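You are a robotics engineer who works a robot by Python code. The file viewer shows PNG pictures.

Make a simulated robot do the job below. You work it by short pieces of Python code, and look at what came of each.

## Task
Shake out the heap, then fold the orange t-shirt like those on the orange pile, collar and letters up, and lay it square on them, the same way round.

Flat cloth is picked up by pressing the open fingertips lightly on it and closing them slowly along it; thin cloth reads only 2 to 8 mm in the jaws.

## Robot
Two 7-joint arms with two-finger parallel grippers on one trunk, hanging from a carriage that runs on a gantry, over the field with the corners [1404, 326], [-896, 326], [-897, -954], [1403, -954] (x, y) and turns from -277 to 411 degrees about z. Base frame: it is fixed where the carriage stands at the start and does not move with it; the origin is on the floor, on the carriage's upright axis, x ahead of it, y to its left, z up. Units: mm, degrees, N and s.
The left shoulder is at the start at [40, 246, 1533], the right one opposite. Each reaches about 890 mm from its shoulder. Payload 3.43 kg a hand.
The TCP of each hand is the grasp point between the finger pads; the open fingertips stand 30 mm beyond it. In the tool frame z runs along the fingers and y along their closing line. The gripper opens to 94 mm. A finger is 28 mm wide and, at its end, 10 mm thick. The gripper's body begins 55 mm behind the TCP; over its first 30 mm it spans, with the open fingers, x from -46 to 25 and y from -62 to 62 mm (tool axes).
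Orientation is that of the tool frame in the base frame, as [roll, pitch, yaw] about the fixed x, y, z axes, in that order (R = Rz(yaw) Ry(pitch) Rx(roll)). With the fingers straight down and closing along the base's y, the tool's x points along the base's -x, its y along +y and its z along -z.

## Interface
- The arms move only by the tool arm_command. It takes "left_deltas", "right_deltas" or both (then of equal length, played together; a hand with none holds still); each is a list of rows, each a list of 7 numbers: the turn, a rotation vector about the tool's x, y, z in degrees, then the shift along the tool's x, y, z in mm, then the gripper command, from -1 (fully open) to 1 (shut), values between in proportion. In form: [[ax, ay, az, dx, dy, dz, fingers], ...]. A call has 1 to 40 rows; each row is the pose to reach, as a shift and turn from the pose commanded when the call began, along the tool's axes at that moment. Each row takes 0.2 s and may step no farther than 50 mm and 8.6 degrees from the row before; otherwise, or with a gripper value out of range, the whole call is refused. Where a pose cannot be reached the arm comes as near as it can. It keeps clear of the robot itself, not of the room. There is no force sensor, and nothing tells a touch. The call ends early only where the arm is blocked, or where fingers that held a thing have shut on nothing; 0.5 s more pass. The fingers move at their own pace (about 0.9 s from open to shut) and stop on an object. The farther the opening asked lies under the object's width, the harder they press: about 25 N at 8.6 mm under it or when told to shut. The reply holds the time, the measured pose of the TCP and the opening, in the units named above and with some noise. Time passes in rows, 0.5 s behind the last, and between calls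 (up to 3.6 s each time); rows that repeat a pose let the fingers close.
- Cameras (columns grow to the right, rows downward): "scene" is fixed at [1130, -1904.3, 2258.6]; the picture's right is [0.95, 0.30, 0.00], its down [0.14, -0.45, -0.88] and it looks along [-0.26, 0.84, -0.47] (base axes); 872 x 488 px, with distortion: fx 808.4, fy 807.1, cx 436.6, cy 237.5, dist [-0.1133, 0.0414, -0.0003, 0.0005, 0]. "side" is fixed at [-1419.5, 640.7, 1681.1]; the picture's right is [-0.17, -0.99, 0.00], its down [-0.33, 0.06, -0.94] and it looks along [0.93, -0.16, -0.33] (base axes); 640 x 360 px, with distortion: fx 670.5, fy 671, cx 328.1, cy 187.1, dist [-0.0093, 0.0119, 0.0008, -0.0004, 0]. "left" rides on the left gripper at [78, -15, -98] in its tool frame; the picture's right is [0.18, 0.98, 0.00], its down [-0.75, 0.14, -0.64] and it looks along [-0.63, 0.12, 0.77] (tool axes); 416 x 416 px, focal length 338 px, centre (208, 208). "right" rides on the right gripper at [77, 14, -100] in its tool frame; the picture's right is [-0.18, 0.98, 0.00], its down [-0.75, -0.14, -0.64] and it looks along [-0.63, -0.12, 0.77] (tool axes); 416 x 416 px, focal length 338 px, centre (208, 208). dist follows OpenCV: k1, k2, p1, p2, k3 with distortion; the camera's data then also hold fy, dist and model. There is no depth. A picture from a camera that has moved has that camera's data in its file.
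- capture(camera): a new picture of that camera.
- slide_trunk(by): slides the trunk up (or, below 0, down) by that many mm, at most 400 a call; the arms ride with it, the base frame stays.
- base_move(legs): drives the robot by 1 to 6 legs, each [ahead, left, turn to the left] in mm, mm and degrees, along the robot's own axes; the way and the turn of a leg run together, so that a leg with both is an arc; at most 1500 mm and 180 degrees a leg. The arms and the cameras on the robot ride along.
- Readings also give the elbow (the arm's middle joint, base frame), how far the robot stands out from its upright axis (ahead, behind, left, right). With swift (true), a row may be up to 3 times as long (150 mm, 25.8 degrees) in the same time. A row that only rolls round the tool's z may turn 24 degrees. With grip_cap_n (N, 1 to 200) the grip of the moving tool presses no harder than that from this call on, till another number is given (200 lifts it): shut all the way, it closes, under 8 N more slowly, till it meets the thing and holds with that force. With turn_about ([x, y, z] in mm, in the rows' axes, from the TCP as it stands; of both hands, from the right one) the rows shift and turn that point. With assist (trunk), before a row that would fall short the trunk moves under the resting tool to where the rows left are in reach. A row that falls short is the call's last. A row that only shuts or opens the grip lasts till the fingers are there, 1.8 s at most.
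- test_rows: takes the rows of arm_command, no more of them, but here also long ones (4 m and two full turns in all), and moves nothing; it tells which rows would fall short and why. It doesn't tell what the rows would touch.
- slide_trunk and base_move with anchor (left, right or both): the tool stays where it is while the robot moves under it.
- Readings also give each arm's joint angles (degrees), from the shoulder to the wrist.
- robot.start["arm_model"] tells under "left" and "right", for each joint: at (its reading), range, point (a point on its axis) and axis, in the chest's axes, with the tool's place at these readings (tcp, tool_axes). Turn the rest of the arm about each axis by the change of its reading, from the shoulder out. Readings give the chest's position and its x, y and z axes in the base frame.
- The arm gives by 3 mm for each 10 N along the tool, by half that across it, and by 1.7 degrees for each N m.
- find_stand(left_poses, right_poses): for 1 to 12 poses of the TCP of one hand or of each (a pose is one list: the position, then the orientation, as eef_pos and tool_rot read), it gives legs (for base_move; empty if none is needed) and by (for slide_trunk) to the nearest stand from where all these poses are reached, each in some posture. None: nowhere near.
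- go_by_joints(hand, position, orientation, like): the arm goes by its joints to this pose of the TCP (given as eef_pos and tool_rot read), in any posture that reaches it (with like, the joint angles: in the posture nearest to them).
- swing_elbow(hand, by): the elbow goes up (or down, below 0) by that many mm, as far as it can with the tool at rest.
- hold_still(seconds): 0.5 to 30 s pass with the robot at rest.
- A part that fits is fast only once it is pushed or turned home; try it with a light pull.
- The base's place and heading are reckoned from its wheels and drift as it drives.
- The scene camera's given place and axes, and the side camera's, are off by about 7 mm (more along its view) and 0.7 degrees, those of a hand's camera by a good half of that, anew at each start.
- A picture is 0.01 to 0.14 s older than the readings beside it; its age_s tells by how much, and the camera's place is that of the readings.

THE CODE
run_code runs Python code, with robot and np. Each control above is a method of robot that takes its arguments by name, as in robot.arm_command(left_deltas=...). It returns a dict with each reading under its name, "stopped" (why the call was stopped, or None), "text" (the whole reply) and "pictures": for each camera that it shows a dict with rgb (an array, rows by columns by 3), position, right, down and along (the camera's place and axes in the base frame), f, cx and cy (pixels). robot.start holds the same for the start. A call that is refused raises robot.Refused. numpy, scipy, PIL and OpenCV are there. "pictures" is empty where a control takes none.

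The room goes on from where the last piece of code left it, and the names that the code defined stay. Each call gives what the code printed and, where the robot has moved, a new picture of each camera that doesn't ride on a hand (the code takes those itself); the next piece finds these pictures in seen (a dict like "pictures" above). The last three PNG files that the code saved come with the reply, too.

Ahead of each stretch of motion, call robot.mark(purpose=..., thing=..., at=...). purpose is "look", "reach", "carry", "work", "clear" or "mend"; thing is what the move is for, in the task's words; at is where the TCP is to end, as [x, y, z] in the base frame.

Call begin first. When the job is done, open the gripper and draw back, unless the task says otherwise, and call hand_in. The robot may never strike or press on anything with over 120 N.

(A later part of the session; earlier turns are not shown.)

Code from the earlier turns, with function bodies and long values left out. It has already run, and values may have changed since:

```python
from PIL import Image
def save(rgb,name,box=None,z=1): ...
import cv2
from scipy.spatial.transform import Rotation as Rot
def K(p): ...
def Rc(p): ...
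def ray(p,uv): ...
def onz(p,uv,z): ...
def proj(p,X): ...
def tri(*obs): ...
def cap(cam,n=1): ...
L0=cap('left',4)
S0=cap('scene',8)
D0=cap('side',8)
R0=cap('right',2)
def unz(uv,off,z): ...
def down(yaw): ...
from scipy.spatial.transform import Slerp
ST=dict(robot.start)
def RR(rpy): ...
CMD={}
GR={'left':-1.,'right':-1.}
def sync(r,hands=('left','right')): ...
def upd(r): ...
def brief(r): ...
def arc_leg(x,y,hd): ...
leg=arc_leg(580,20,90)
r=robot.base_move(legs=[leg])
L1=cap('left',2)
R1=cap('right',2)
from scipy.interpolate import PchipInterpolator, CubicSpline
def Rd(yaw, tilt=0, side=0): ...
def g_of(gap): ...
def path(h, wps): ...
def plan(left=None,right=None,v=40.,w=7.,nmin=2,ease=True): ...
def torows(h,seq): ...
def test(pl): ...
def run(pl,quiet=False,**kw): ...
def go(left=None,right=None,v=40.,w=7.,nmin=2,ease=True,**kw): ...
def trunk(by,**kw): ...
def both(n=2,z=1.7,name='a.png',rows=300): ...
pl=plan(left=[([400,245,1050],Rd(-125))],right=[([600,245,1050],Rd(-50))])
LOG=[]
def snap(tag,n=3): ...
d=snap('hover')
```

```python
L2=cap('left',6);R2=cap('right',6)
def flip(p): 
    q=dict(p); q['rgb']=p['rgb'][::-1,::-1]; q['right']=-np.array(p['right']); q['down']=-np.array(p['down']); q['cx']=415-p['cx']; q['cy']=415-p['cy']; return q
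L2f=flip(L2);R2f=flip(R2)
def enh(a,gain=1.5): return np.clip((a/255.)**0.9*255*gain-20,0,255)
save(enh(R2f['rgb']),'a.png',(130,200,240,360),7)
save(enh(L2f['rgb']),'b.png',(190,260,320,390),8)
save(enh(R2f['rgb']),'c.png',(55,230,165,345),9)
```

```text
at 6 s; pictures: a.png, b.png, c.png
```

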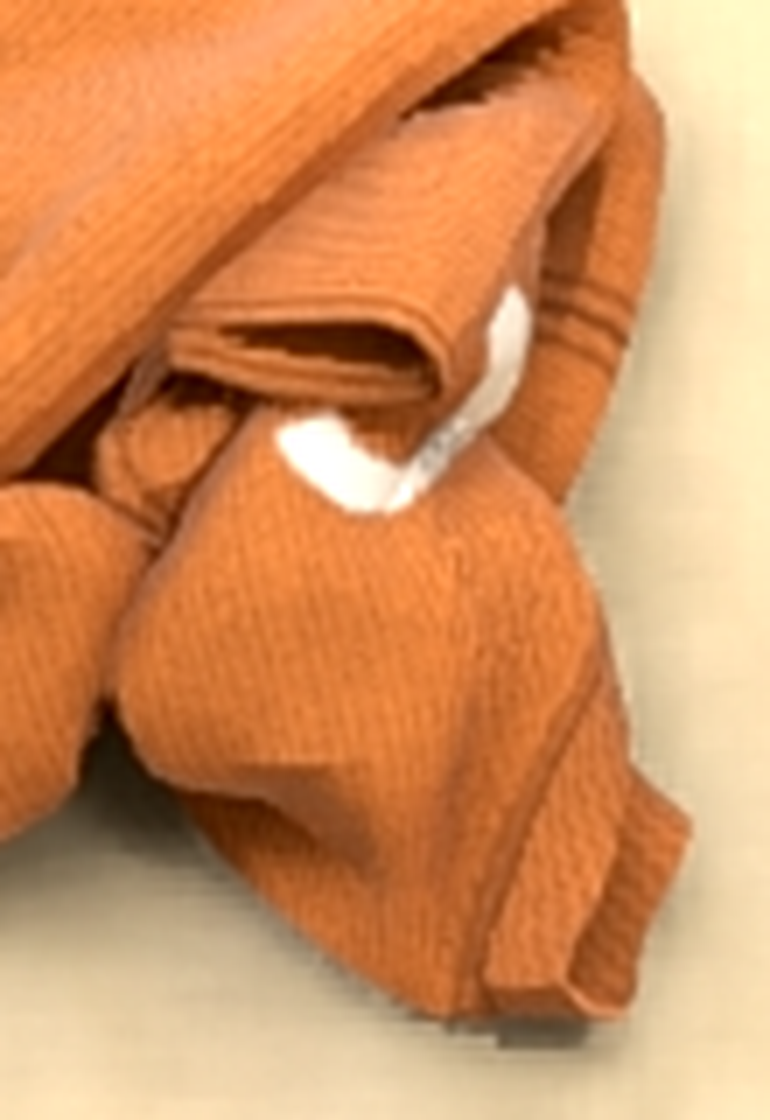

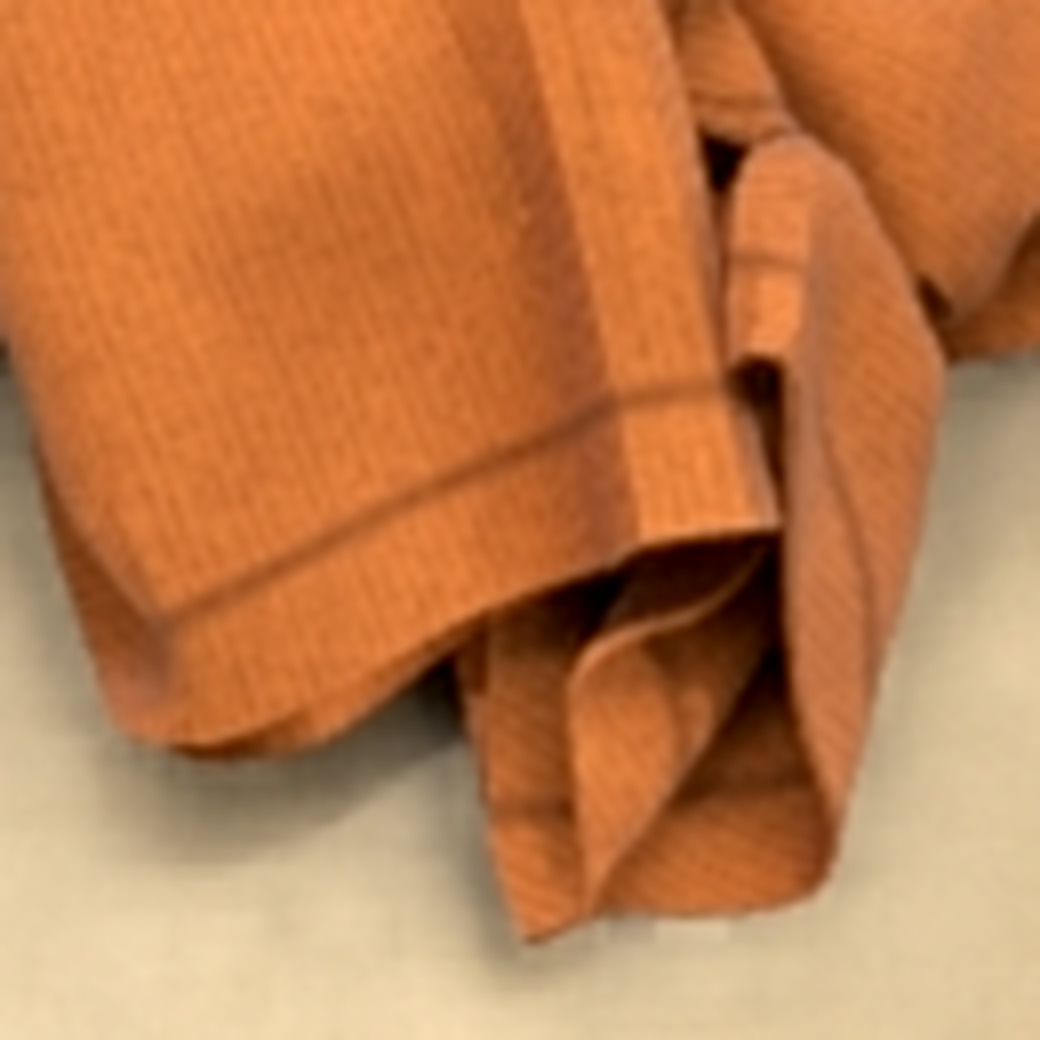

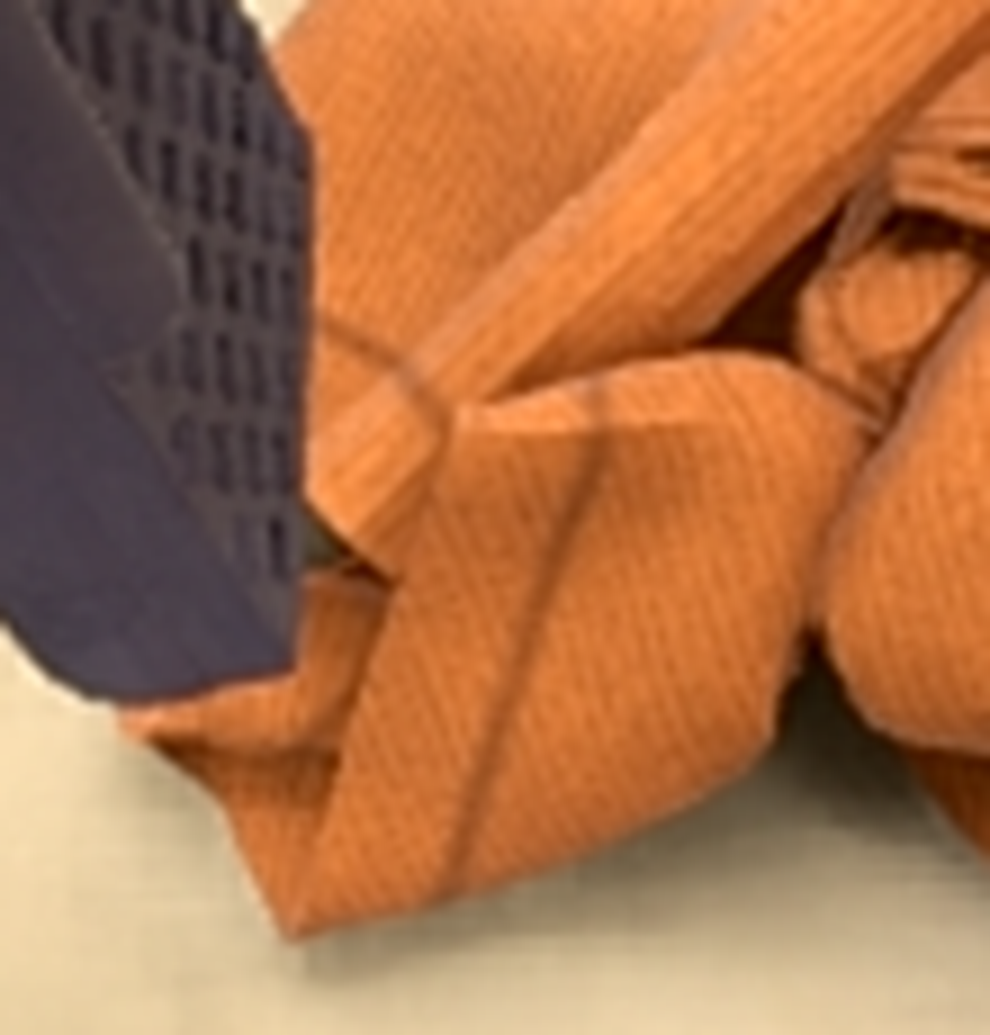

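```python
from PIL import ImageDraw
def toolpts(st,h,pts): return np.array(st[h+'_eef_pos'])+RR(st[h+'_tool_rot']).apply(np.array(pts,float))
def overlay(p,X,name,box=None,z=2,gain=1.0,lines=None):
    im=Image.fromarray(np.clip(p['rgb']*gain,0,255).astype(np.uint8)); box=box or (0,0,im.width,im.height)
    im=im.crop(box); im=im.resize((int(im.width*z),int(im.height*z)),Image.LANCZOS); dr=ImageDraw.Draw(im)
    f=lambda uv:((uv[0]+.5-box[0])*z-.5,(uv[1]+.5-box[1])*z-.5)
    if X is not None and len(X):
        for i,uv in enumerate(proj(p,X)):
            x,y=f(uv); dr.ellipse([x-3,y-3,x+3,y+3],outline=(0,255,255)); dr.text((x+5,y-5),str(i),fill=(0,255,255))
    for l in lines or []:
        dr.line([f(u) for u in proj(p,l)],fill=(0,255,0))
    im.save(name); return im
tips=[[x,y,30] for x in(-14,14) for y in(-47,47)]
a=overlay(L2f,toolpts(ST,'left',tips),'a.png',(0,116,416,416),3,1.5)
b=overlay(R2f,toolpts(ST,'right',tips),'b.png',(0,116,416,416),3,1.5)
T=np.vstack([toolpts(ST,h,tips) for h in('left','right')])
c1=overlay(d['scene'],T,'c.png',(385,205,510,280),7);c2=overlay(d['side'],T,'c.png',(305,135,390,210),7)
im=Image.new('RGB',(c1.width+c2.width,c1.height));im.paste(c1,(0,0));im.paste(c2,(c1.width,0));im.save('c.png')
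LF=lambda u:unz(u,(0,116),3)
print(tri((L2f,unz((778,525),(190,260),8)),(R2f,unz((355,540),(55,230),9))))
print(tri((L2f,unz((790,358),(190,260),8)),(R2f,unz((465,430),(55,230),9))))
print(tri((L2f,unz((820,890),(190,260),8)),(R2f,unz((290,940),(55,230),9))))
print(tri((L2f,LF((866,400))),(R2f,unz((280,440),(130,200),7))))
print(tri((L2f,LF((548,288))),(R2f,LF((500,178)))))
```

```text
(array([477.2, 247.5, 857.3]), [2.9, 2.9])
(array([484.6, 259.8, 867.8]), [2.8, 2.8])
(array([476.1, 220.3, 808.2]), [2.1, 2.1])
(array([521.8, 310.3, 856.7]), [0.3, 0.3])
(array([444.9, 414.2, 846.1]), [3.7, 3.7])
at 6 s; pictures: a.png, b.png, c.png
```

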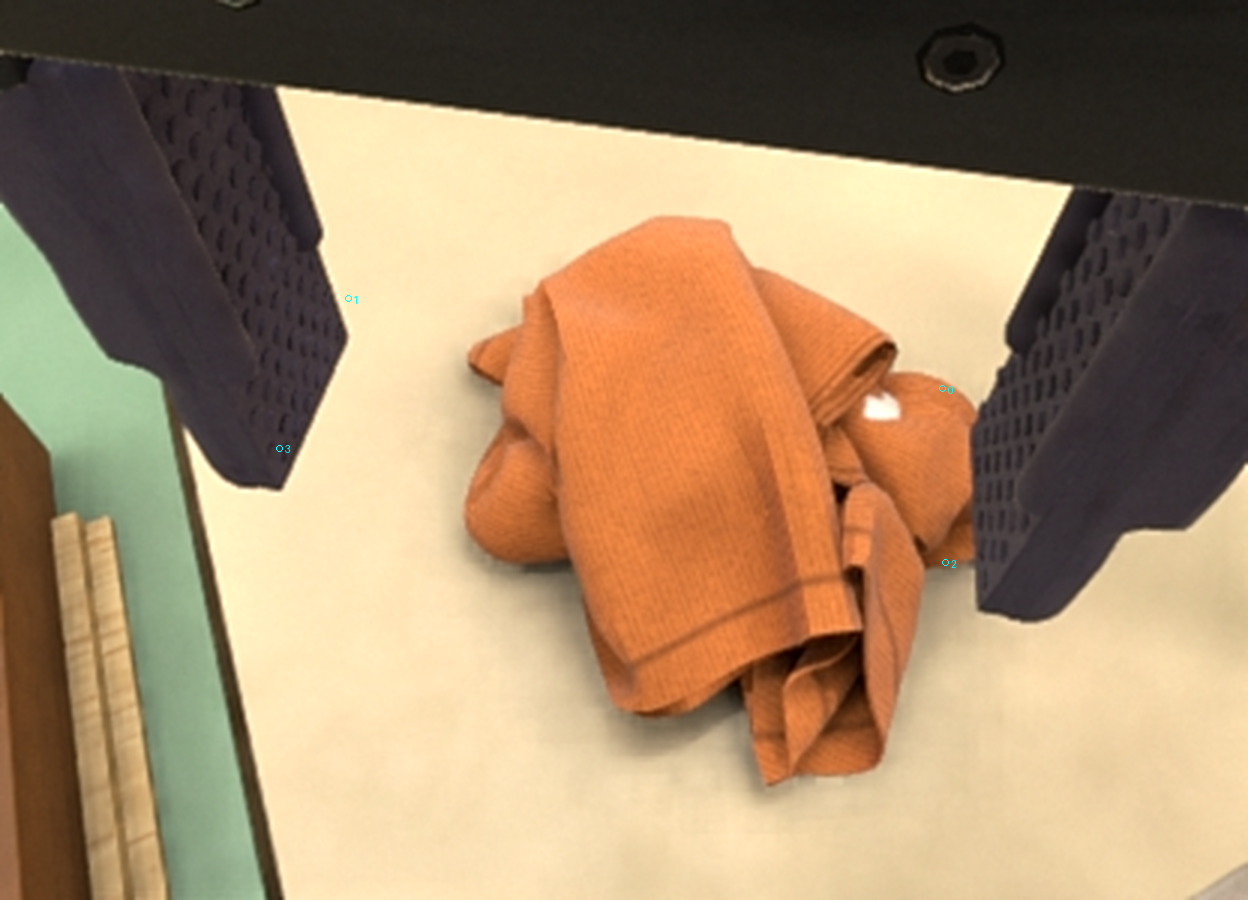

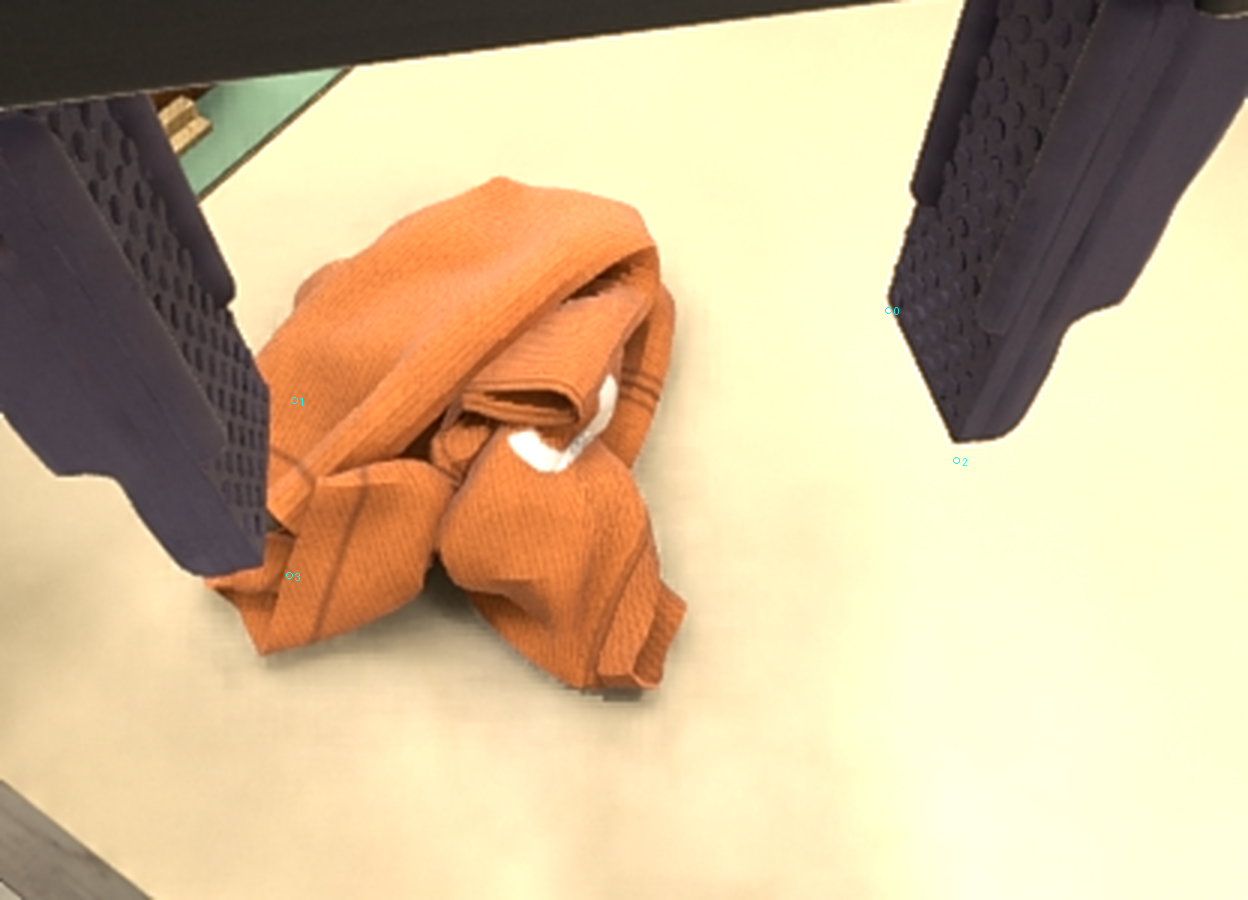

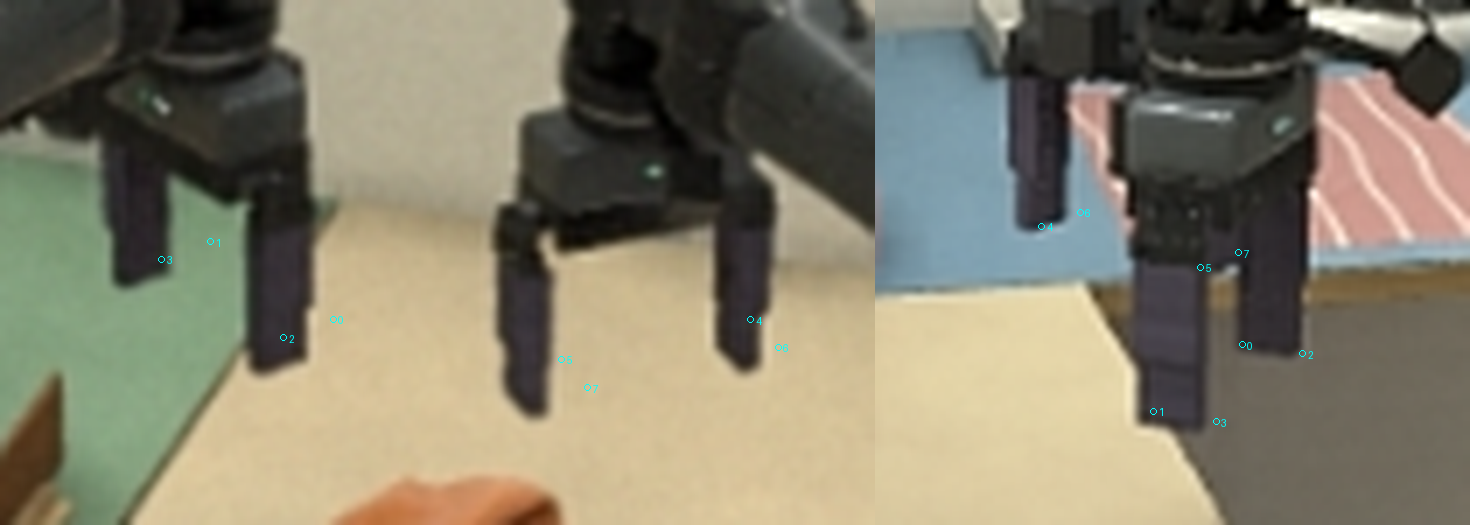

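```python
from scipy.ndimage import map_coordinates, gaussian_filter1d
from scipy.optimize import least_squares
def edgepts(p,a,b,n=12,r=8,inside=1,mode='drop'):
    # a,b pixel ends of a rough line; find where the beige table top ends. inside=+1 if the table is to the left normal
    a=np.array(a,float);b=np.array(b,float);t=(b-a)/np.linalg.norm(b-a);nn=np.array([-t[1],t[0]])*inside
    img=p['rgb'][...,0].astype(float); out=[]
    for s_ in np.linspace(0,1,n):
        c=a+(b-a)*s_; k=np.arange(-r,r+.01,.2)
        prof=np.mean([map_coordinates(img,[(c[1]+o*t[1]+k*nn[1]),(c[0]+o*t[0]+k*nn[0])],order=1,mode='nearest') for o in(-2,-1,0,1,2)],0)
        g=gaussian_filter1d(prof,4,order=1); i=np.argmax(g); out.append(c+k[i]*nn)
    return np.array(out)
L1f=flip(LOG[0]['left']);R1f=flip(LOG[0]['right'])
E=[] # (camname,pic,edge,pts,epoch)
def addE(cn,p,edge,a,b,probe,ep=1,r=6,n=10):
    a=np.array(a,float);b=np.array(b,float);t=b-a;nn=np.array([-t[1],t[0]]);ins=np.sign(nn@(np.array(probe)-a))
    E.append((cn,p,edge,edgepts(p,a,b,n,r,ins),ep))
addE('left',L0,'L',(75,42),(410,105),(200,150),0)
addE('left',L0,'F',(65,45),(67,88),(200,150),0,r=5,n=5)
addE('right',R0,'F',(320,5),(314,270),(380,150),0,r=3)
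addE('left',LOG[0]['left'],'L',(212,10),(179,245),(100,150),1)
addE('left',L2f,'L',LF((195,480)),LF((283,890)),(200,300),1)
addE('right',R2f,'L',LF((208,195)),LF((350,72)),(200,300),1,n=6)
addE('right',R2f,'F',LF((8,785)),LF((145,893)),(200,300),1,n=6,r=4)
addE('scene',S0,'L',(381,315),(394,295),(500,300),1,r=3,n=5)
addE('scene',S0,'L',(412,267),(431,238),(500,300),1,r=3,n=5)
addE('scene',S0,'R',(671.5,272),(662,361),(500,300),1,r=3)
addE('scene',S0,'F',(385,320.5),(655,364),(500,300),1,r=3,n=16)
addE('side',D0,'L',(178,288.5),(265,281),(250,230),1,r=3,n=6)
addE('side',D0,'L',(371,272),(388,270.5),(250,230),1,r=3,n=3)
addE('side',D0,'R',(187,185.5),(230,183),(250,230),1,r=3,n=5)
addE('side',D0,'R',(302,178.5),(322,177.3),(250,230),1,r=3,n=3)
addE('side',D0,'F',(339,183),(388,266),(250,230),1,r=3)
ims=[]
for p in [L0,R0,LOG[0]['left'],L2f,R2f]:
    im=Image.fromarray(p['rgb'].astype(np.uint8)).resize((624,624));dr=ImageDraw.Draw(im)
    for e in E:
        if e[1] is p:
            for u in (e[3]+.5)*1.5-.5: dr.ellipse([u[0]-2,u[1]-2,u[0]+2,u[1]+2],outline=(255,0,0))
    ims.append(np.array(im))
ims.append(ims[0]*0)
save(np.vstack([np.hstack(ims[:3]),np.hstack(ims[3:])]),'a.png')
for p,box,z,nm in[(S0,(360,220,690,380),4.5,'b.png'),(D0,(160,160,410,300),5,'c.png')]:
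    im=overlay(p,None,nm,box,z);dr=ImageDraw.Draw(im)
    for e in E:
        if e[1] is p:
            for u in (e[3]+.5-box[:2])*z-.5: dr.ellipse([u[0]-2,u[1]-2,u[0]+2,u[1]+2],outline=(255,0,0))
    im.save(nm)
```

```text
at 6 s; pictures: a.png, b.png, c.png
```

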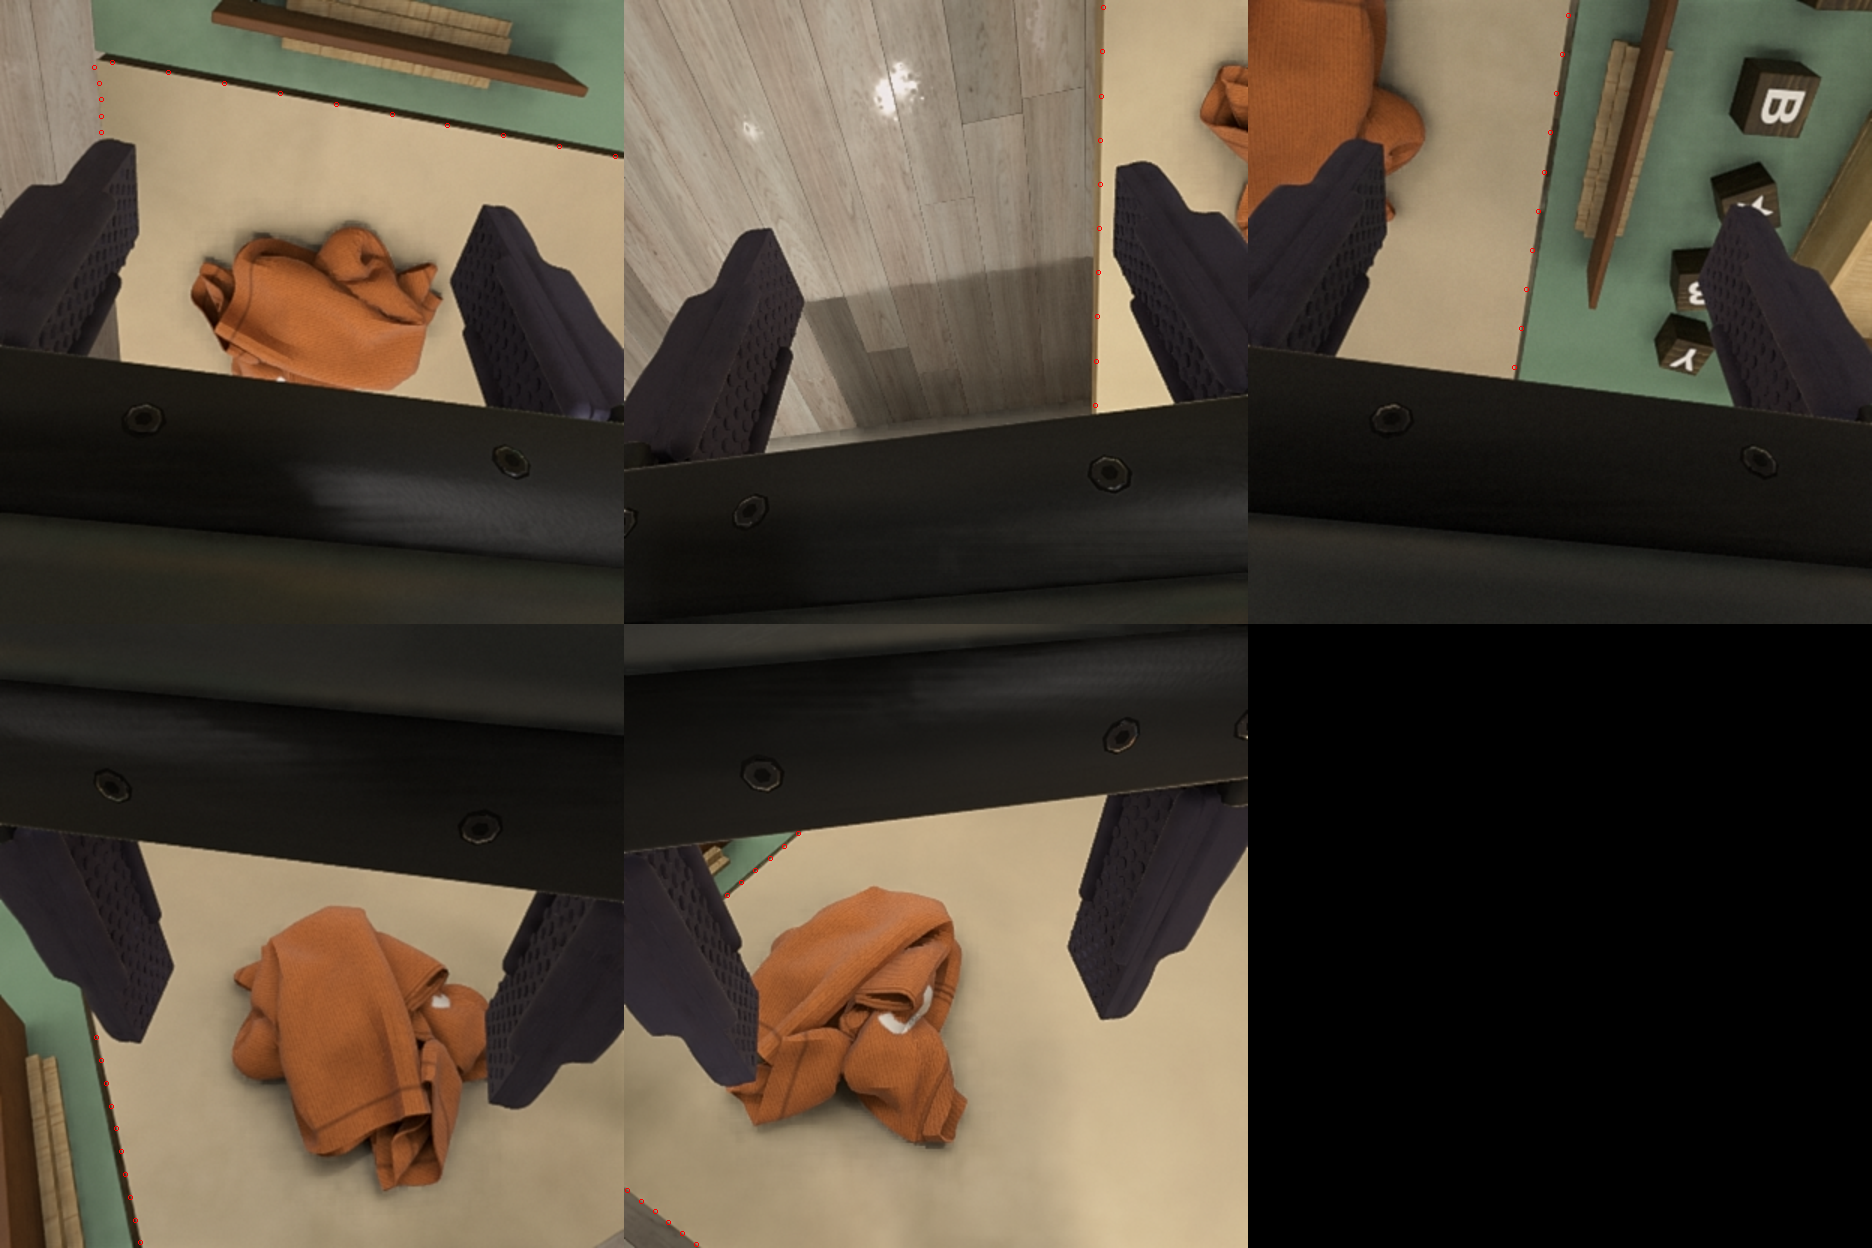

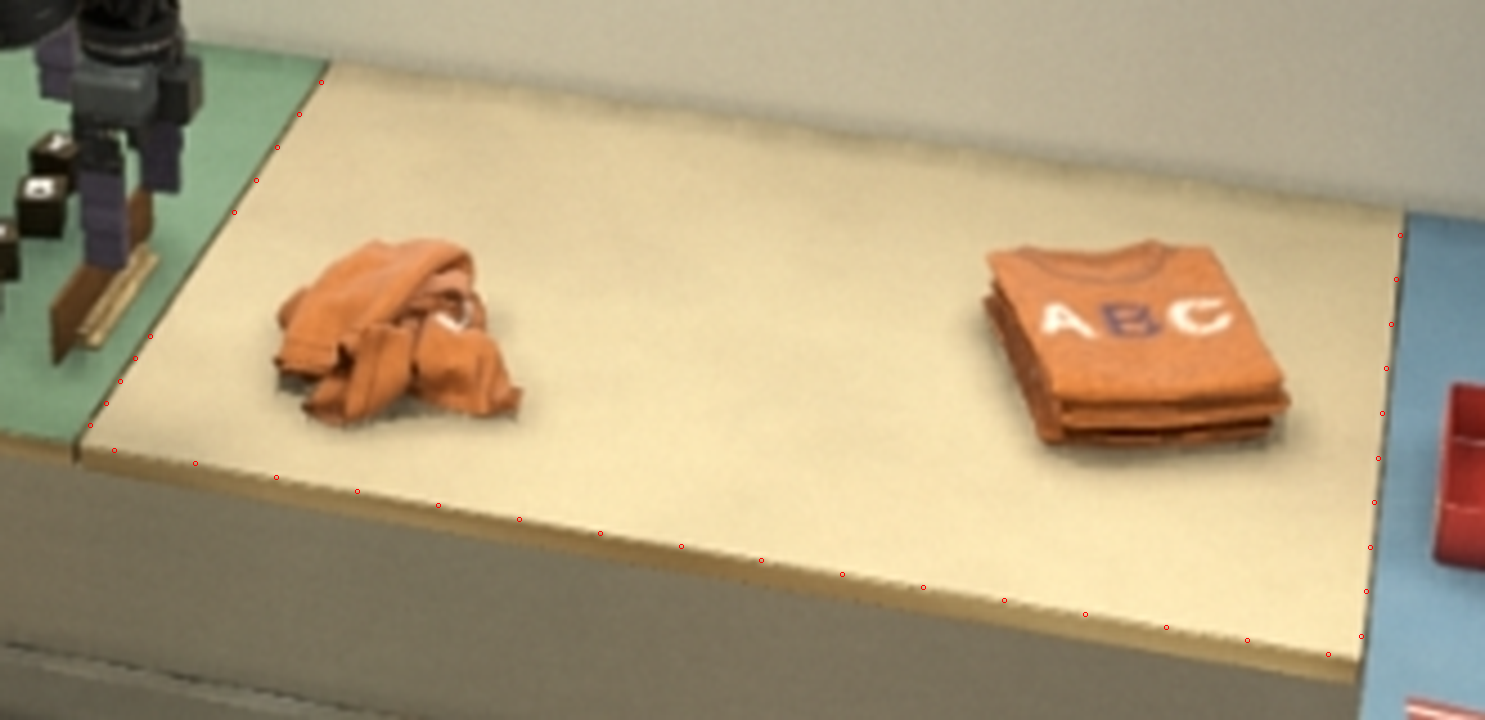

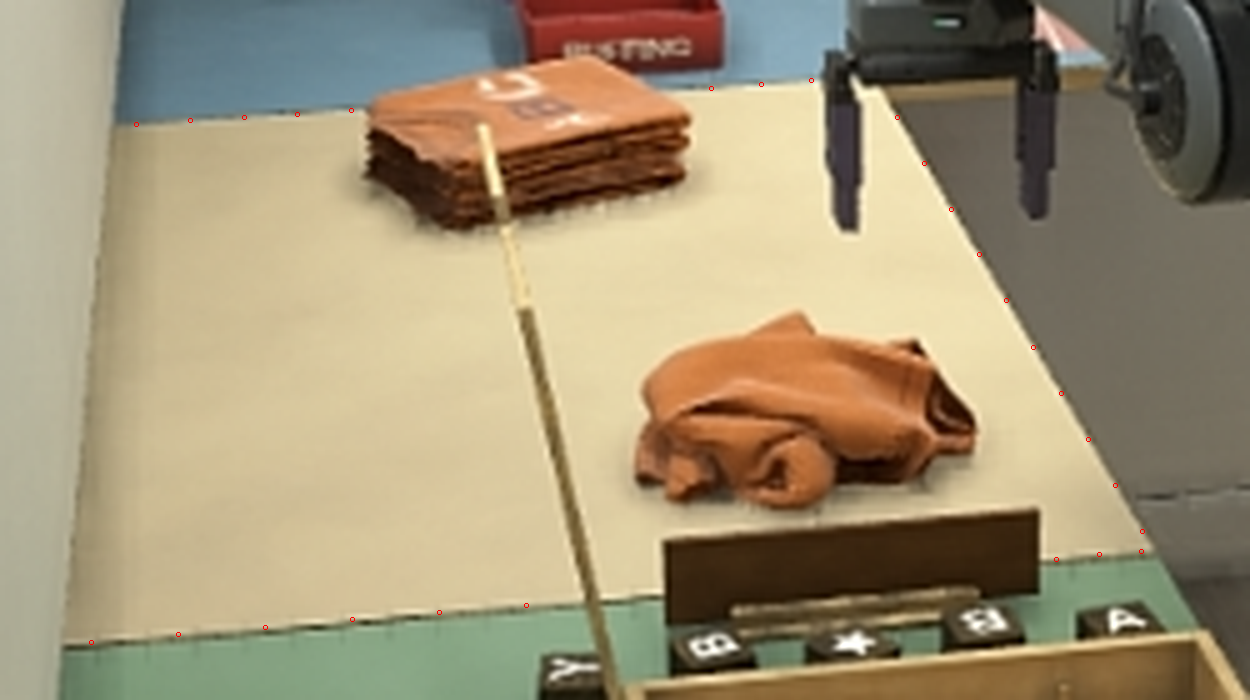

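```python
CAMS=['left','right','scene','side']
COR={c:np.zeros(6) for c in CAMS}
def base_axes(p):
    R=Rc(p); 
    return R*np.array([[-1],[-1],[1]]) if p['cx']==207 and p['f']<400 else R
def corr(p,cn,c=None,ep=1,drift=None):
    c=COR[cn] if c is None else c
    B=base_axes(p); q=dict(p)
    dR=Rot.from_rotvec(B.T@np.radians(c[3:])); pos=np.array(p['position'],float)+B.T@c[:3]
    ax=[dR.apply(np.array(p[k],float)) for k in('right','down','along')]
    if ep==0 and drift is not None:
        Rz=Rot.from_euler('z',drift[2],degrees=True); pos=Rz.apply(pos)+[drift[0],drift[1],0]; ax=[Rz.apply(a) for a in ax]
    q['position']=pos; q['right'],q['down'],q['along']=ax; return q
st1=LOG[1]['st']; st0=robot.start
FT=[] # cam,pic,st,hand,(sx,sy),uv,ep,kind
for sx,sy,u in[(-1,1,(347,335)),(1,1,(283,489)),(1,-1,(979,610)),(-1,-1,(973,425))]: FT.append(('left',L2f,st1,'left',(sx,sy),LF(u),1,'c'))
for sx,sy,u in[(-1,-1,(888,297)),(1,-1,(954,442)),(-1,1,(269,390)),(1,1,(262,565))]: FT.append(('right',R2f,st1,'right',(sx,sy),LF(u),1,'c'))
for h,sy,u in[('left',1,(140,277)),('left',-1,(277,363)),('right',1,(526,405)),('right',-1,(738,360))]: FT.append(('scene',S0,st1,h,(0,sy),unz(u,(385,205),7),1,'m'))
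for h,sy,u in[('left',1,(296,427)),('left',-1,(396,351)),('right',-1,(165,228))]: FT.append(('side',D0,st1,h,(0,sy),unz(u,(305,135),7),1,'m'))
for h,sy,u in[('left',1,(848,229)),('left',-1,(1036,217))]: FT.append(('side',D0,st0,h,(0,sy),unz(u,(160,160),5),0,'m'))
for h,sy,u in[('right',-1,(106,264)),('right',1,(161,190))]: FT.append(('scene',S0,st0,h,(0,sy),unz(u,(360,220),4.5),0,'m'))
PT=[[('left',L2f,unz((778,525),(190,260),8),1),('right',R2f,unz((355,540),(55,230),9),1),('left',L0,unz((200,545),(110,130),6),0)],
    [('left',L2f,unz((790,358),(190,260),8),1),('right',R2f,unz((465,430),(55,230),9),1),('scene',S0,unz((432,398),(405,260),12),1)],
    [('right',R2f,unz((692,825),(130,200),7),1),('scene',S0,unz((855,555),(405,260),12),1),('side',D0,unz((555,98),(280,215),14),1)],
    [('scene',S0,unz((553,372),(565,260),12),1),('side',D0,unz((610,233),(225,165),14),1)],
    [('left',L2f,unz((530,942),(190,260),8),1),('right',R2f,unz((115,715),(55,230),9),1)]][:4]
def fitcal(verbose=True):
    X0=[tri(*[(p,uv) for _,p,uv,_ in o])[0] for o in PT]
    x0=np.r_[np.zeros(24),0,0,0, 787,293,1198,152,0, 13,47,30, np.ravel(X0)]
    def res(x,parts=False):
        C={c:x[6*i:6*i+6] for i,c in enumerate(CAMS)}; dr=x[24:27]; z,xl,xr,yf,yaw=x[27:32]; fw,fy,fz=x[32:35]; X=x[35:].reshape(-1,3)
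        out=[[],[],[],[]]
        for c in CAMS: out[0]+=list(C[c]/(np.r_[3,3,3,.3,.3,.3] if c in('left','right') else np.r_[5,5,12,.5,.5,.5]))
        out[0]+=[dr[0]/8,dr[1]/8,dr[2]/.6,(fw-13.5)/1,(fy-47)/.7,(fz-30)/1]
        Rz=Rot.from_euler('z',-yaw,degrees=True)
        for cn,p,edge,pts,ep in E:
            q=corr(p,cn,C[cn],ep,dr); w=np.sqrt(3/len(pts))
            for uv in pts:
                P=onz(q,uv,z); dist=np.linalg.norm(P-q['position']); P=Rz.apply(P-[600,400,0])+[600,400,0]
                e={'L':P[0]-xl,'R':P[0]-xr,'F':P[1]-yf}[edge]
                sg=dist/q['f']*.6*(1 if cn in('left','right') else (2.5 if (cn=='side')==(edge!='F') else 1.3))+.4
                out[1].append(w*e/sg)
        for cn,p,st,h,(sx,sy),uv,ep,kind in FT:
            P=toolpts(st,h,[[sx*fw,sy*(fy+(4 if kind=='m' else 0)),fz]])[0]
            if ep==0: P=Rot.from_euler('z',dr[2],degrees=True).apply(P)+[dr[0],dr[1],0]
            out[2]+=list((proj(corr(p,cn,C[cn]),P)[0]-uv)/(1.2 if kind=='c' else .6))
        for o,P in zip(PT,X):
            for cn,p,uv,ep in o: out[3]+=list((proj(corr(p,cn,C[cn],ep,dr),P)[0]-uv)/(1.5 if cn in('left','right') else .8))
        return out if parts else np.concatenate(out)
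    so=least_squares(res,x0,loss='soft_l1',x_scale='jac'); x=so.x
    sd=np.sqrt(np.diag(np.linalg.pinv(so.jac.T@so.jac)))
    for i,c in enumerate(CAMS): COR[c]=x[6*i:6*i+6]; print(c,COR[c].round(2))
    print('drift',x[24:27].round(1),'table',x[27:32].round(1),'sd',sd[27:32].round(1),'finger',x[32:35].round(1)); print(x[35:].reshape(-1,3).round(1))
    print([np.sqrt(np.mean(np.square(o))).round(2) for o in res(x,True)]); return x
xx=fitcal()
```

```text
left [ 3.36  5.34  2.09 -0.09 -0.44  0.06]
right [-2.03 -2.6   0.78 -0.24  0.03  0.13]
scene [0.96 0.91 2.57 0.34 0.37 0.16]
side [ -0.05  -1.05 -13.47   0.08   0.1    0.41]
drift [ 0.1 -1.4 -0. ] table [ 799.9  299.8 1208.4  154.5    0. ] sd [1.8 1.1 3.4 1.  0.2] finger [13.9 48.4 29.9]
[[ 478.7  250.9  856. ]
 [ 486.2  263.1  867.4]
 [ 595.7  301.   825.6]
 [1016.3  450.1  858.1]]
[np.float64(0.75), np.float64(0.19), np.float64(0.54), np.float64(2.33)]
at 6 s; pictures: none, as the robot has not moved
```

```python
ZT=800.
def C(cn,n=2,fl=True):
    p=cap(cn,n)
    if cn in('left','right') and fl: p=flip(p)
    return corr(p,cn)
Rq=corr(R2f,'right');Lq=corr(L2f,'left');Sq=corr(S0,'scene');Dq=corr(D0,'side')
U=lambda u:unz(u,(130,200),7); V=lambda u:unz(u,(405,260),12)
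for a,b in[((450,1015),(745,628)),((630,1008),(835,612)),((120,690),(572,490)),((370,500),(680,398)),((600,640),(765,420))]:
    print(a,tri((Rq,U(a)),(Sq,V(b))))
for u in[(450,1015),(380,990),(300,920),(200,820),(380,870),(300,780)]:
    print(u,[onz(Rq,U(u),z).round() for z in(803,815,830)])
def ortho(p,z,x0,x1,y0,y1,s=2.):
    xs=np.arange(x0,x1,1/s);ys=np.arange(y1,y0,-1/s);X,Y=np.meshgrid(xs,ys)
    c=(np.stack([X,Y,X*0+z],-1)-p['position'])@Rc(p).T
    xn=c[...,0]/c[...,2];yn=c[...,1]/c[...,2]
    d_=p.get('dist')
    if d_ is not None:
        r2=xn*xn+yn*yn;f=1+d_[0]*r2+d_[1]*r2*r2
        xn,yn=xn*f+2*d_[2]*xn*yn+d_[3]*(r2+2*xn*xn),yn*f+d_[2]*(r2+2*yn*yn)+2*d_[3]*xn*yn
    u=xn*p['f']+p['cx'];v=yn*p.get('fy',p['f'])+p['cy']; u[c[...,2]<=0]=-99
    return cv2.remap(p['rgb'].astype(np.float32),u.astype(np.float32),v.astype(np.float32),cv2.INTER_CUBIC)
def orthoim(p,z,box,s=2.,gain=1.,step=50,pts=None,lines=None):
    x0,x1,y0,y1=box
    im=Image.fromarray(np.clip(ortho(p,z,x0,x1,y0,y1,s)*gain,0,255).astype(np.uint8));dr=ImageDraw.Draw(im)
    for x in range(int(np.ceil(x0/step))*step,int(x1),step):
        dr.text(((x-x0)*s+2,0),str(x),fill=(0,0,255))
        for y in range(int(np.ceil(y0/step))*step,int(y1),step):
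            a,b=(x-x0)*s,(y1-y)*s; dr.line([a-4,b,a+4,b],fill=(0,0,255));dr.line([a,b-4,a,b+4],fill=(0,0,255))
    for y in range(int(np.ceil(y0/step))*step,int(y1),step): dr.text((0,(y1-y)*s+2),str(y),fill=(0,0,255))
    for P in pts or []:
        a,b=(P[0]-x0)*s,(y1-P[1])*s; dr.ellipse([a-4,b-4,a+4,b+4],outline=(0,255,255))
    for l in lines or []: dr.line([((P[0]-x0)*s,(y1-P[1])*s) for P in l],fill=(0,255,0))
    return im
orthoim(Rq,815,(420,660,190,430),4,1.3,20).save('a.png')
```

```text
(450, 1015) (array([573.6, 267.2, 805.3]), [2.0, 2.0])
(630, 1008) (array([595.6, 279.8, 807.1]), [1.8, 1.8])
(120, 690) (array([519.3, 274.5, 836.4]), [0.6, 0.6])
(370, 500) (array([538.7, 311.8, 848. ]), [1.4, 1.4])
(600, 640) (array([570.4, 309.4, 846.2]), [5.2, 5.2])
(450, 1015) [array([575., 268., 803.]), array([577., 265., 815.]), array([580., 261., 830.])]
(380, 990) [array([565., 266., 803.]), array([567., 263., 815.]), array([571., 259., 830.])]
(300, 920) [array([549., 269., 803.]), array([552., 266., 815.]), array([557., 262., 830.])]
(200, 820) [array([528., 274., 803.]), array([532., 271., 815.]), array([537., 266., 830.])]
(380, 870) [array([555., 281., 803.]), array([558., 277., 815.]), array([562., 273., 830.])]
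(300, 780) [array([538., 287., 803.]), array([541., 283., 815.]), array([546., 278., 830.])]
at 6 s; pictures: a.png
```

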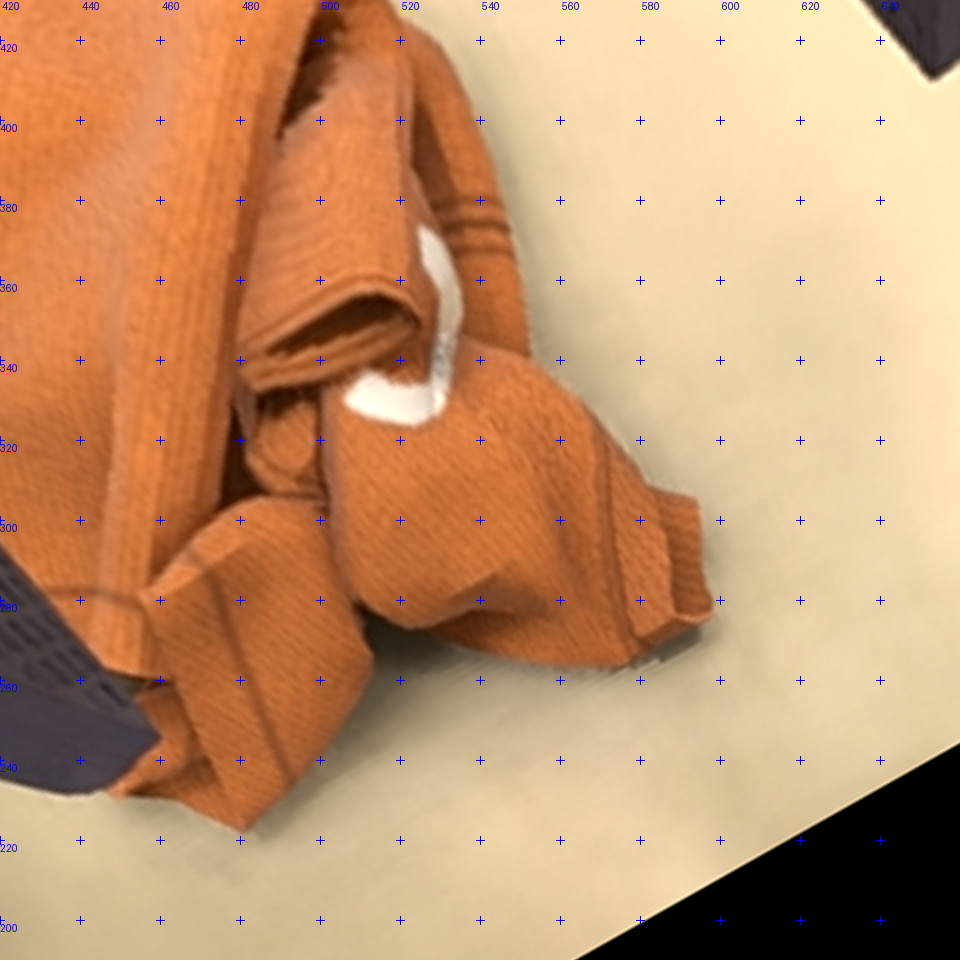

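```python
AM=robot.start['arm_model']
def fk(h,q):
    m=AM[h]; P=np.array(m['point'],float);A=np.array(m['axis'],float); R=Rot.identity(); t=np.zeros(3); pts=[]
    for i in range(7):
        pts.append(R.apply(P[i])+t)
        Ri=Rot.from_rotvec(A[i]/np.linalg.norm(A[i])*np.radians(q[i]-m['at'][i]))
        t=t+R.apply(P[i]-Ri.apply(P[i])); R=R*Ri
    return R.apply(m['tcp'])+t, R*Rot.from_matrix(np.array(m['tool_axes']).T), np.array(pts)
def chest(): return np.array(ST['chest position']),Rot.from_matrix(np.array(ST['chest axes']).T)
def ik(h,p,R,q0=None,ch=None):
    cp,cR=ch or chest(); pl_=cR.inv().apply(np.array(p,float)-cp); Rl=cR.inv()*R
    rg=np.array(AM[h]['range'],float); q0=np.clip(np.array(q0 if q0 is not None else ST[h+'_joint angles'],float),rg[:,0]+1.1,rg[:,1]-1.1)
    def f(q):
        a,b,_=fk(h,q); return np.r_[a-pl_,np.degrees((b.inv()*Rl).as_rotvec())*3,(q-q0)*.02,.3*np.maximum(0,12-np.minimum(q-rg[:,0],rg[:,1]-q))]
    so=least_squares(f,q0,bounds=(rg[:,0]+1,rg[:,1]-1)); e=f(so.x)
    return so.x.round(),round(float(np.linalg.norm(e[:6])),1),(cR.apply(fk(h,so.x)[2][3])+cp).round()
print(Rd(0,0,30).apply([0,0,1]),Rd(180,0,-30).apply([0,0,1]),Rd(0,30).apply([0,0,1]))
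for h,p,R in[('right',[547,273,832],Rd(-9)),('right',[650,380,1310],Rd(0,0,0)),('right',[650,380,1310],Rd(0,0,-50)),('right',[650,380,1310],Rd(0,0,50)),('right',[650,380,1310],Rd(0,45,0)),('right',[700,200,840],Rd(0,0,0)),
   ('left',[400,380,1150],Rd(180,60)),('left',[620,380,1150],Rd(180,80)),('left',[470,380,1310],Rd(180,0,50)),('left',[470,380,1310],Rd(180,0,-50)),('left',[470,200,840],Rd(180,0,0))]:
    print(h,p,R.apply([0,0,1]).round(2),ik(h,p,R))
```

```text
[ 0.         0.5       -0.8660254] [ 6.12323400e-17  5.00000000e-01 -8.66025404e-01] [-5.00000000e-01 -1.06057524e-16 -8.66025404e-01]
right [547, 273, 832] [-0. -0. -1.] (array([  7.,   0., -59.,  62., -15., -65., -10.]), 0.0, array([ 814.,  108., 1199.]))
right [650, 380, 1310] [ 0. -0. -1.] (array([   2.,   -1.,  -31.,  137.,   -0., -114.,  -60.]), 82.5, array([ 817.,   88., 1196.]))
right [650, 380, 1310] [ 0.   -0.77 -0.64] (array([  -7.,  -18.,  -20.,  128.,    0., -114.,  -64.]), 203.1, array([ 721.,   44., 1214.]))
right [650, 380, 1310] [ 0.    0.77 -0.64] (array([  27.,   25.,  -59.,  143.,  -22., -110.,   -9.]), 0.3, array([ 961.,  205., 1256.]))
right [650, 380, 1310] [-0.71 -0.   -0.71] (array([  -8.,  -22.,  -19.,  139.,   32., -114.,  -99.]), 55.5, array([ 702.,   41., 1222.]))
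right [700, 200, 840] [ 0. -0. -1.] (array([ -5.,  26., -57.,  88., -21., -62., -12.]), 0.0, array([ 961.,   39., 1216.]))
left [400, 380, 1150] [ 0.87 -0.   -0.5 ] (array([  -7.,  -22.,   10.,  123.,   54., -114., -146.]), 83.8, array([ 468.,   47., 1216.]))
left [620, 380, 1150] [ 0.98 -0.   -0.17] (array([  3.,  15., -17.,  97., -72.,   3.,   9.]), 0.0, array([ 271.,  108., 1205.]))
left [470, 380, 1310] [-0.   -0.77 -0.64] (array([ -10.,  -12.,  -13.,  136.,   -0., -114.,  -72.]), 211.1, array([ 423.,   29., 1203.]))
left [470, 380, 1310] [ 0.    0.77 -0.64] (array([  -3.,  -11.,  -14.,  143.,  -83., -114.,   -6.]), 30.8, array([ 416.,   70., 1201.]))
left [470, 200, 840] [ 0.  0. -1.] (array([-18.,  20., -41.,  91.,  -6., -64., -39.]), 0.0, array([ 247.,  -16., 1217.]))
at 6 s; pictures: none, as the robot has not moved
```

```python
for y in(420,500,580):
  for sd in(45,60,80):
    print(y,sd,'R',ik('right',[680,y,1300],Rd(0,0,sd))[:2],'L',ik('left',[500,y,1300],Rd(180,0,-sd))[:2])
for p,R in[([400,500,1150],Rd(180,60)),([450,500,1150],Rd(180,60,-30)),([640,500,1150],Rd(180,80)),([400,420,1150],Rd(-140,60))]:
    print(p,R.apply([0,0,1]).round(2),ik('left',p,R,q0=[10,30,0,100,-50,-30,0]))
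pl=plan(right=[([552,272,900],Rd(-9),g_of(48)),([548,273,833],None,None)],v=[40,22])
test(pl)
```

```text
420 45 R (array([  11.,   15.,  -35.,  139.,  -31., -105.,  -24.]), 0.1) L (array([   6.,   10.,  -27.,  141.,  -41., -106.,  -22.]), 0.2)
420 60 R (array([  18.,   20.,  -39.,  139.,  -72., -103.,   22.]), 0.2) L (array([  15.,   21.,  -36.,  141.,  -72., -104.,   22.]), 0.2)
420 80 R (array([  86.,   26., -123.,  137.,  -25., -112.,   52.]), 0.3) L (array([  81.,   31., -117.,  138.,  -33., -114.,   54.]), 0.4)
500 45 R (array([ 18.,  13., -31., 127., -25., -98., -32.]), 0.0) L (array([ 15.,  11., -26., 129., -31., -99., -30.]), 0.0)
500 60 R (array([ 43.,  35., -62., 129., -34., -89.,  11.]), 0.0) L (array([ 37.,  35., -54., 130., -45., -90.,  17.]), 0.1)
500 80 R (array([  70.,   30.,  -95.,  124.,  -70., -103.,   74.]), 0.1) L (array([  69.,   33.,  -94.,  126.,  -69., -104.,   73.]), 0.1)
580 45 R (array([ 26.,   8., -27., 112., -30., -92., -32.]), 0.0) L (array([ 24.,  10., -25., 115., -27., -92., -35.]), 0.0)
580 60 R (array([ 47.,  34., -63., 116., -16., -79.,  -7.]), 0.0) L (array([ 44.,  36., -62., 118.,  -6., -80., -16.]), 0.1)
580 80 R (array([ 101.,   22., -134.,  115.,   -4.,  -85.,   44.]), 0.1) L (array([   4.,    1.,  -34.,  116.,   41.,  -34., -106.]), 0.0)
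[400, 500, 1150] [ 0.87 -0.   -0.5 ] (array([ 32.,  45., -36.,  81., -72.,  21.,  14.]), 0.0, array([ 122.,  217., 1332.]))
[450, 500, 1150] [ 0.75  0.5  -0.43] (array([ -1.,  24.,  -2., 104., -59., -13.,   9.]), 0.0, array([ 212.,   87., 1222.]))
[640, 500, 1150] [ 0.98 -0.   -0.17] (array([ 25.,  10., -23.,  69., -72.,   7.,   5.]), 0.0, array([ 301.,  227., 1241.]))
[400, 420, 1150] [ 0.66  0.56 -0.5 ] (array([-19.,  24.,  10., 120., -59., -16.,  28.]), 0.0, array([ 200.,   -9., 1233.]))
TEST 10 every row is in reach
at 6 s; pictures: scene, side
```

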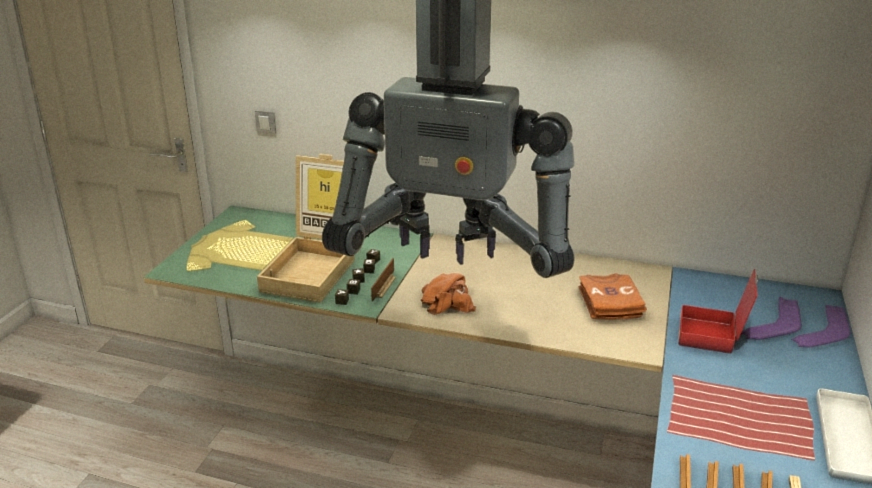

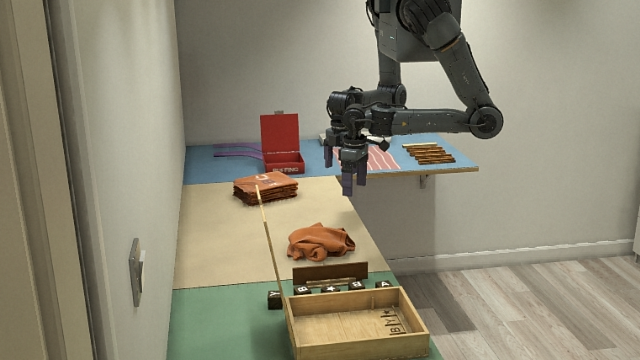

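```python
robot.mark(purpose='reach',thing='the shoulder of the orange t-shirt',at=[548,273,833])
pl=plan(right=[([550,272,890],Rd(-9),g_of(48))],left=[([370,400,1110],Rd(-150,50),None)])
r=robot.test_rows(**{h+'_deltas':torows(h,q) for h,q in pl.items()}); print(r['text'])
if 'every row' in r['text']:
    run(pl)
    R3=C('right'); st3=dict(ST)
    pts=[np.array([548,273,803])+Rd(-9).apply([x,y,0]) for x,y in[(-14,24),(14,24),(14,-24),(-14,-24),(-14,24)]]
    overlay(R3,None,'a.png',(0,116,416,416),3,1.3,lines=[pts])
```

```text
left hand would fall short: row 6, 7, 8, 9 (row 6: the arm would meet the robot's body; short by 21.0 mm and 7.0 degrees; another posture of the arm reaches the last pose; with assist the robot looks for a place from which the rows are in reach)
at 6 s; pictures: scene, side
```

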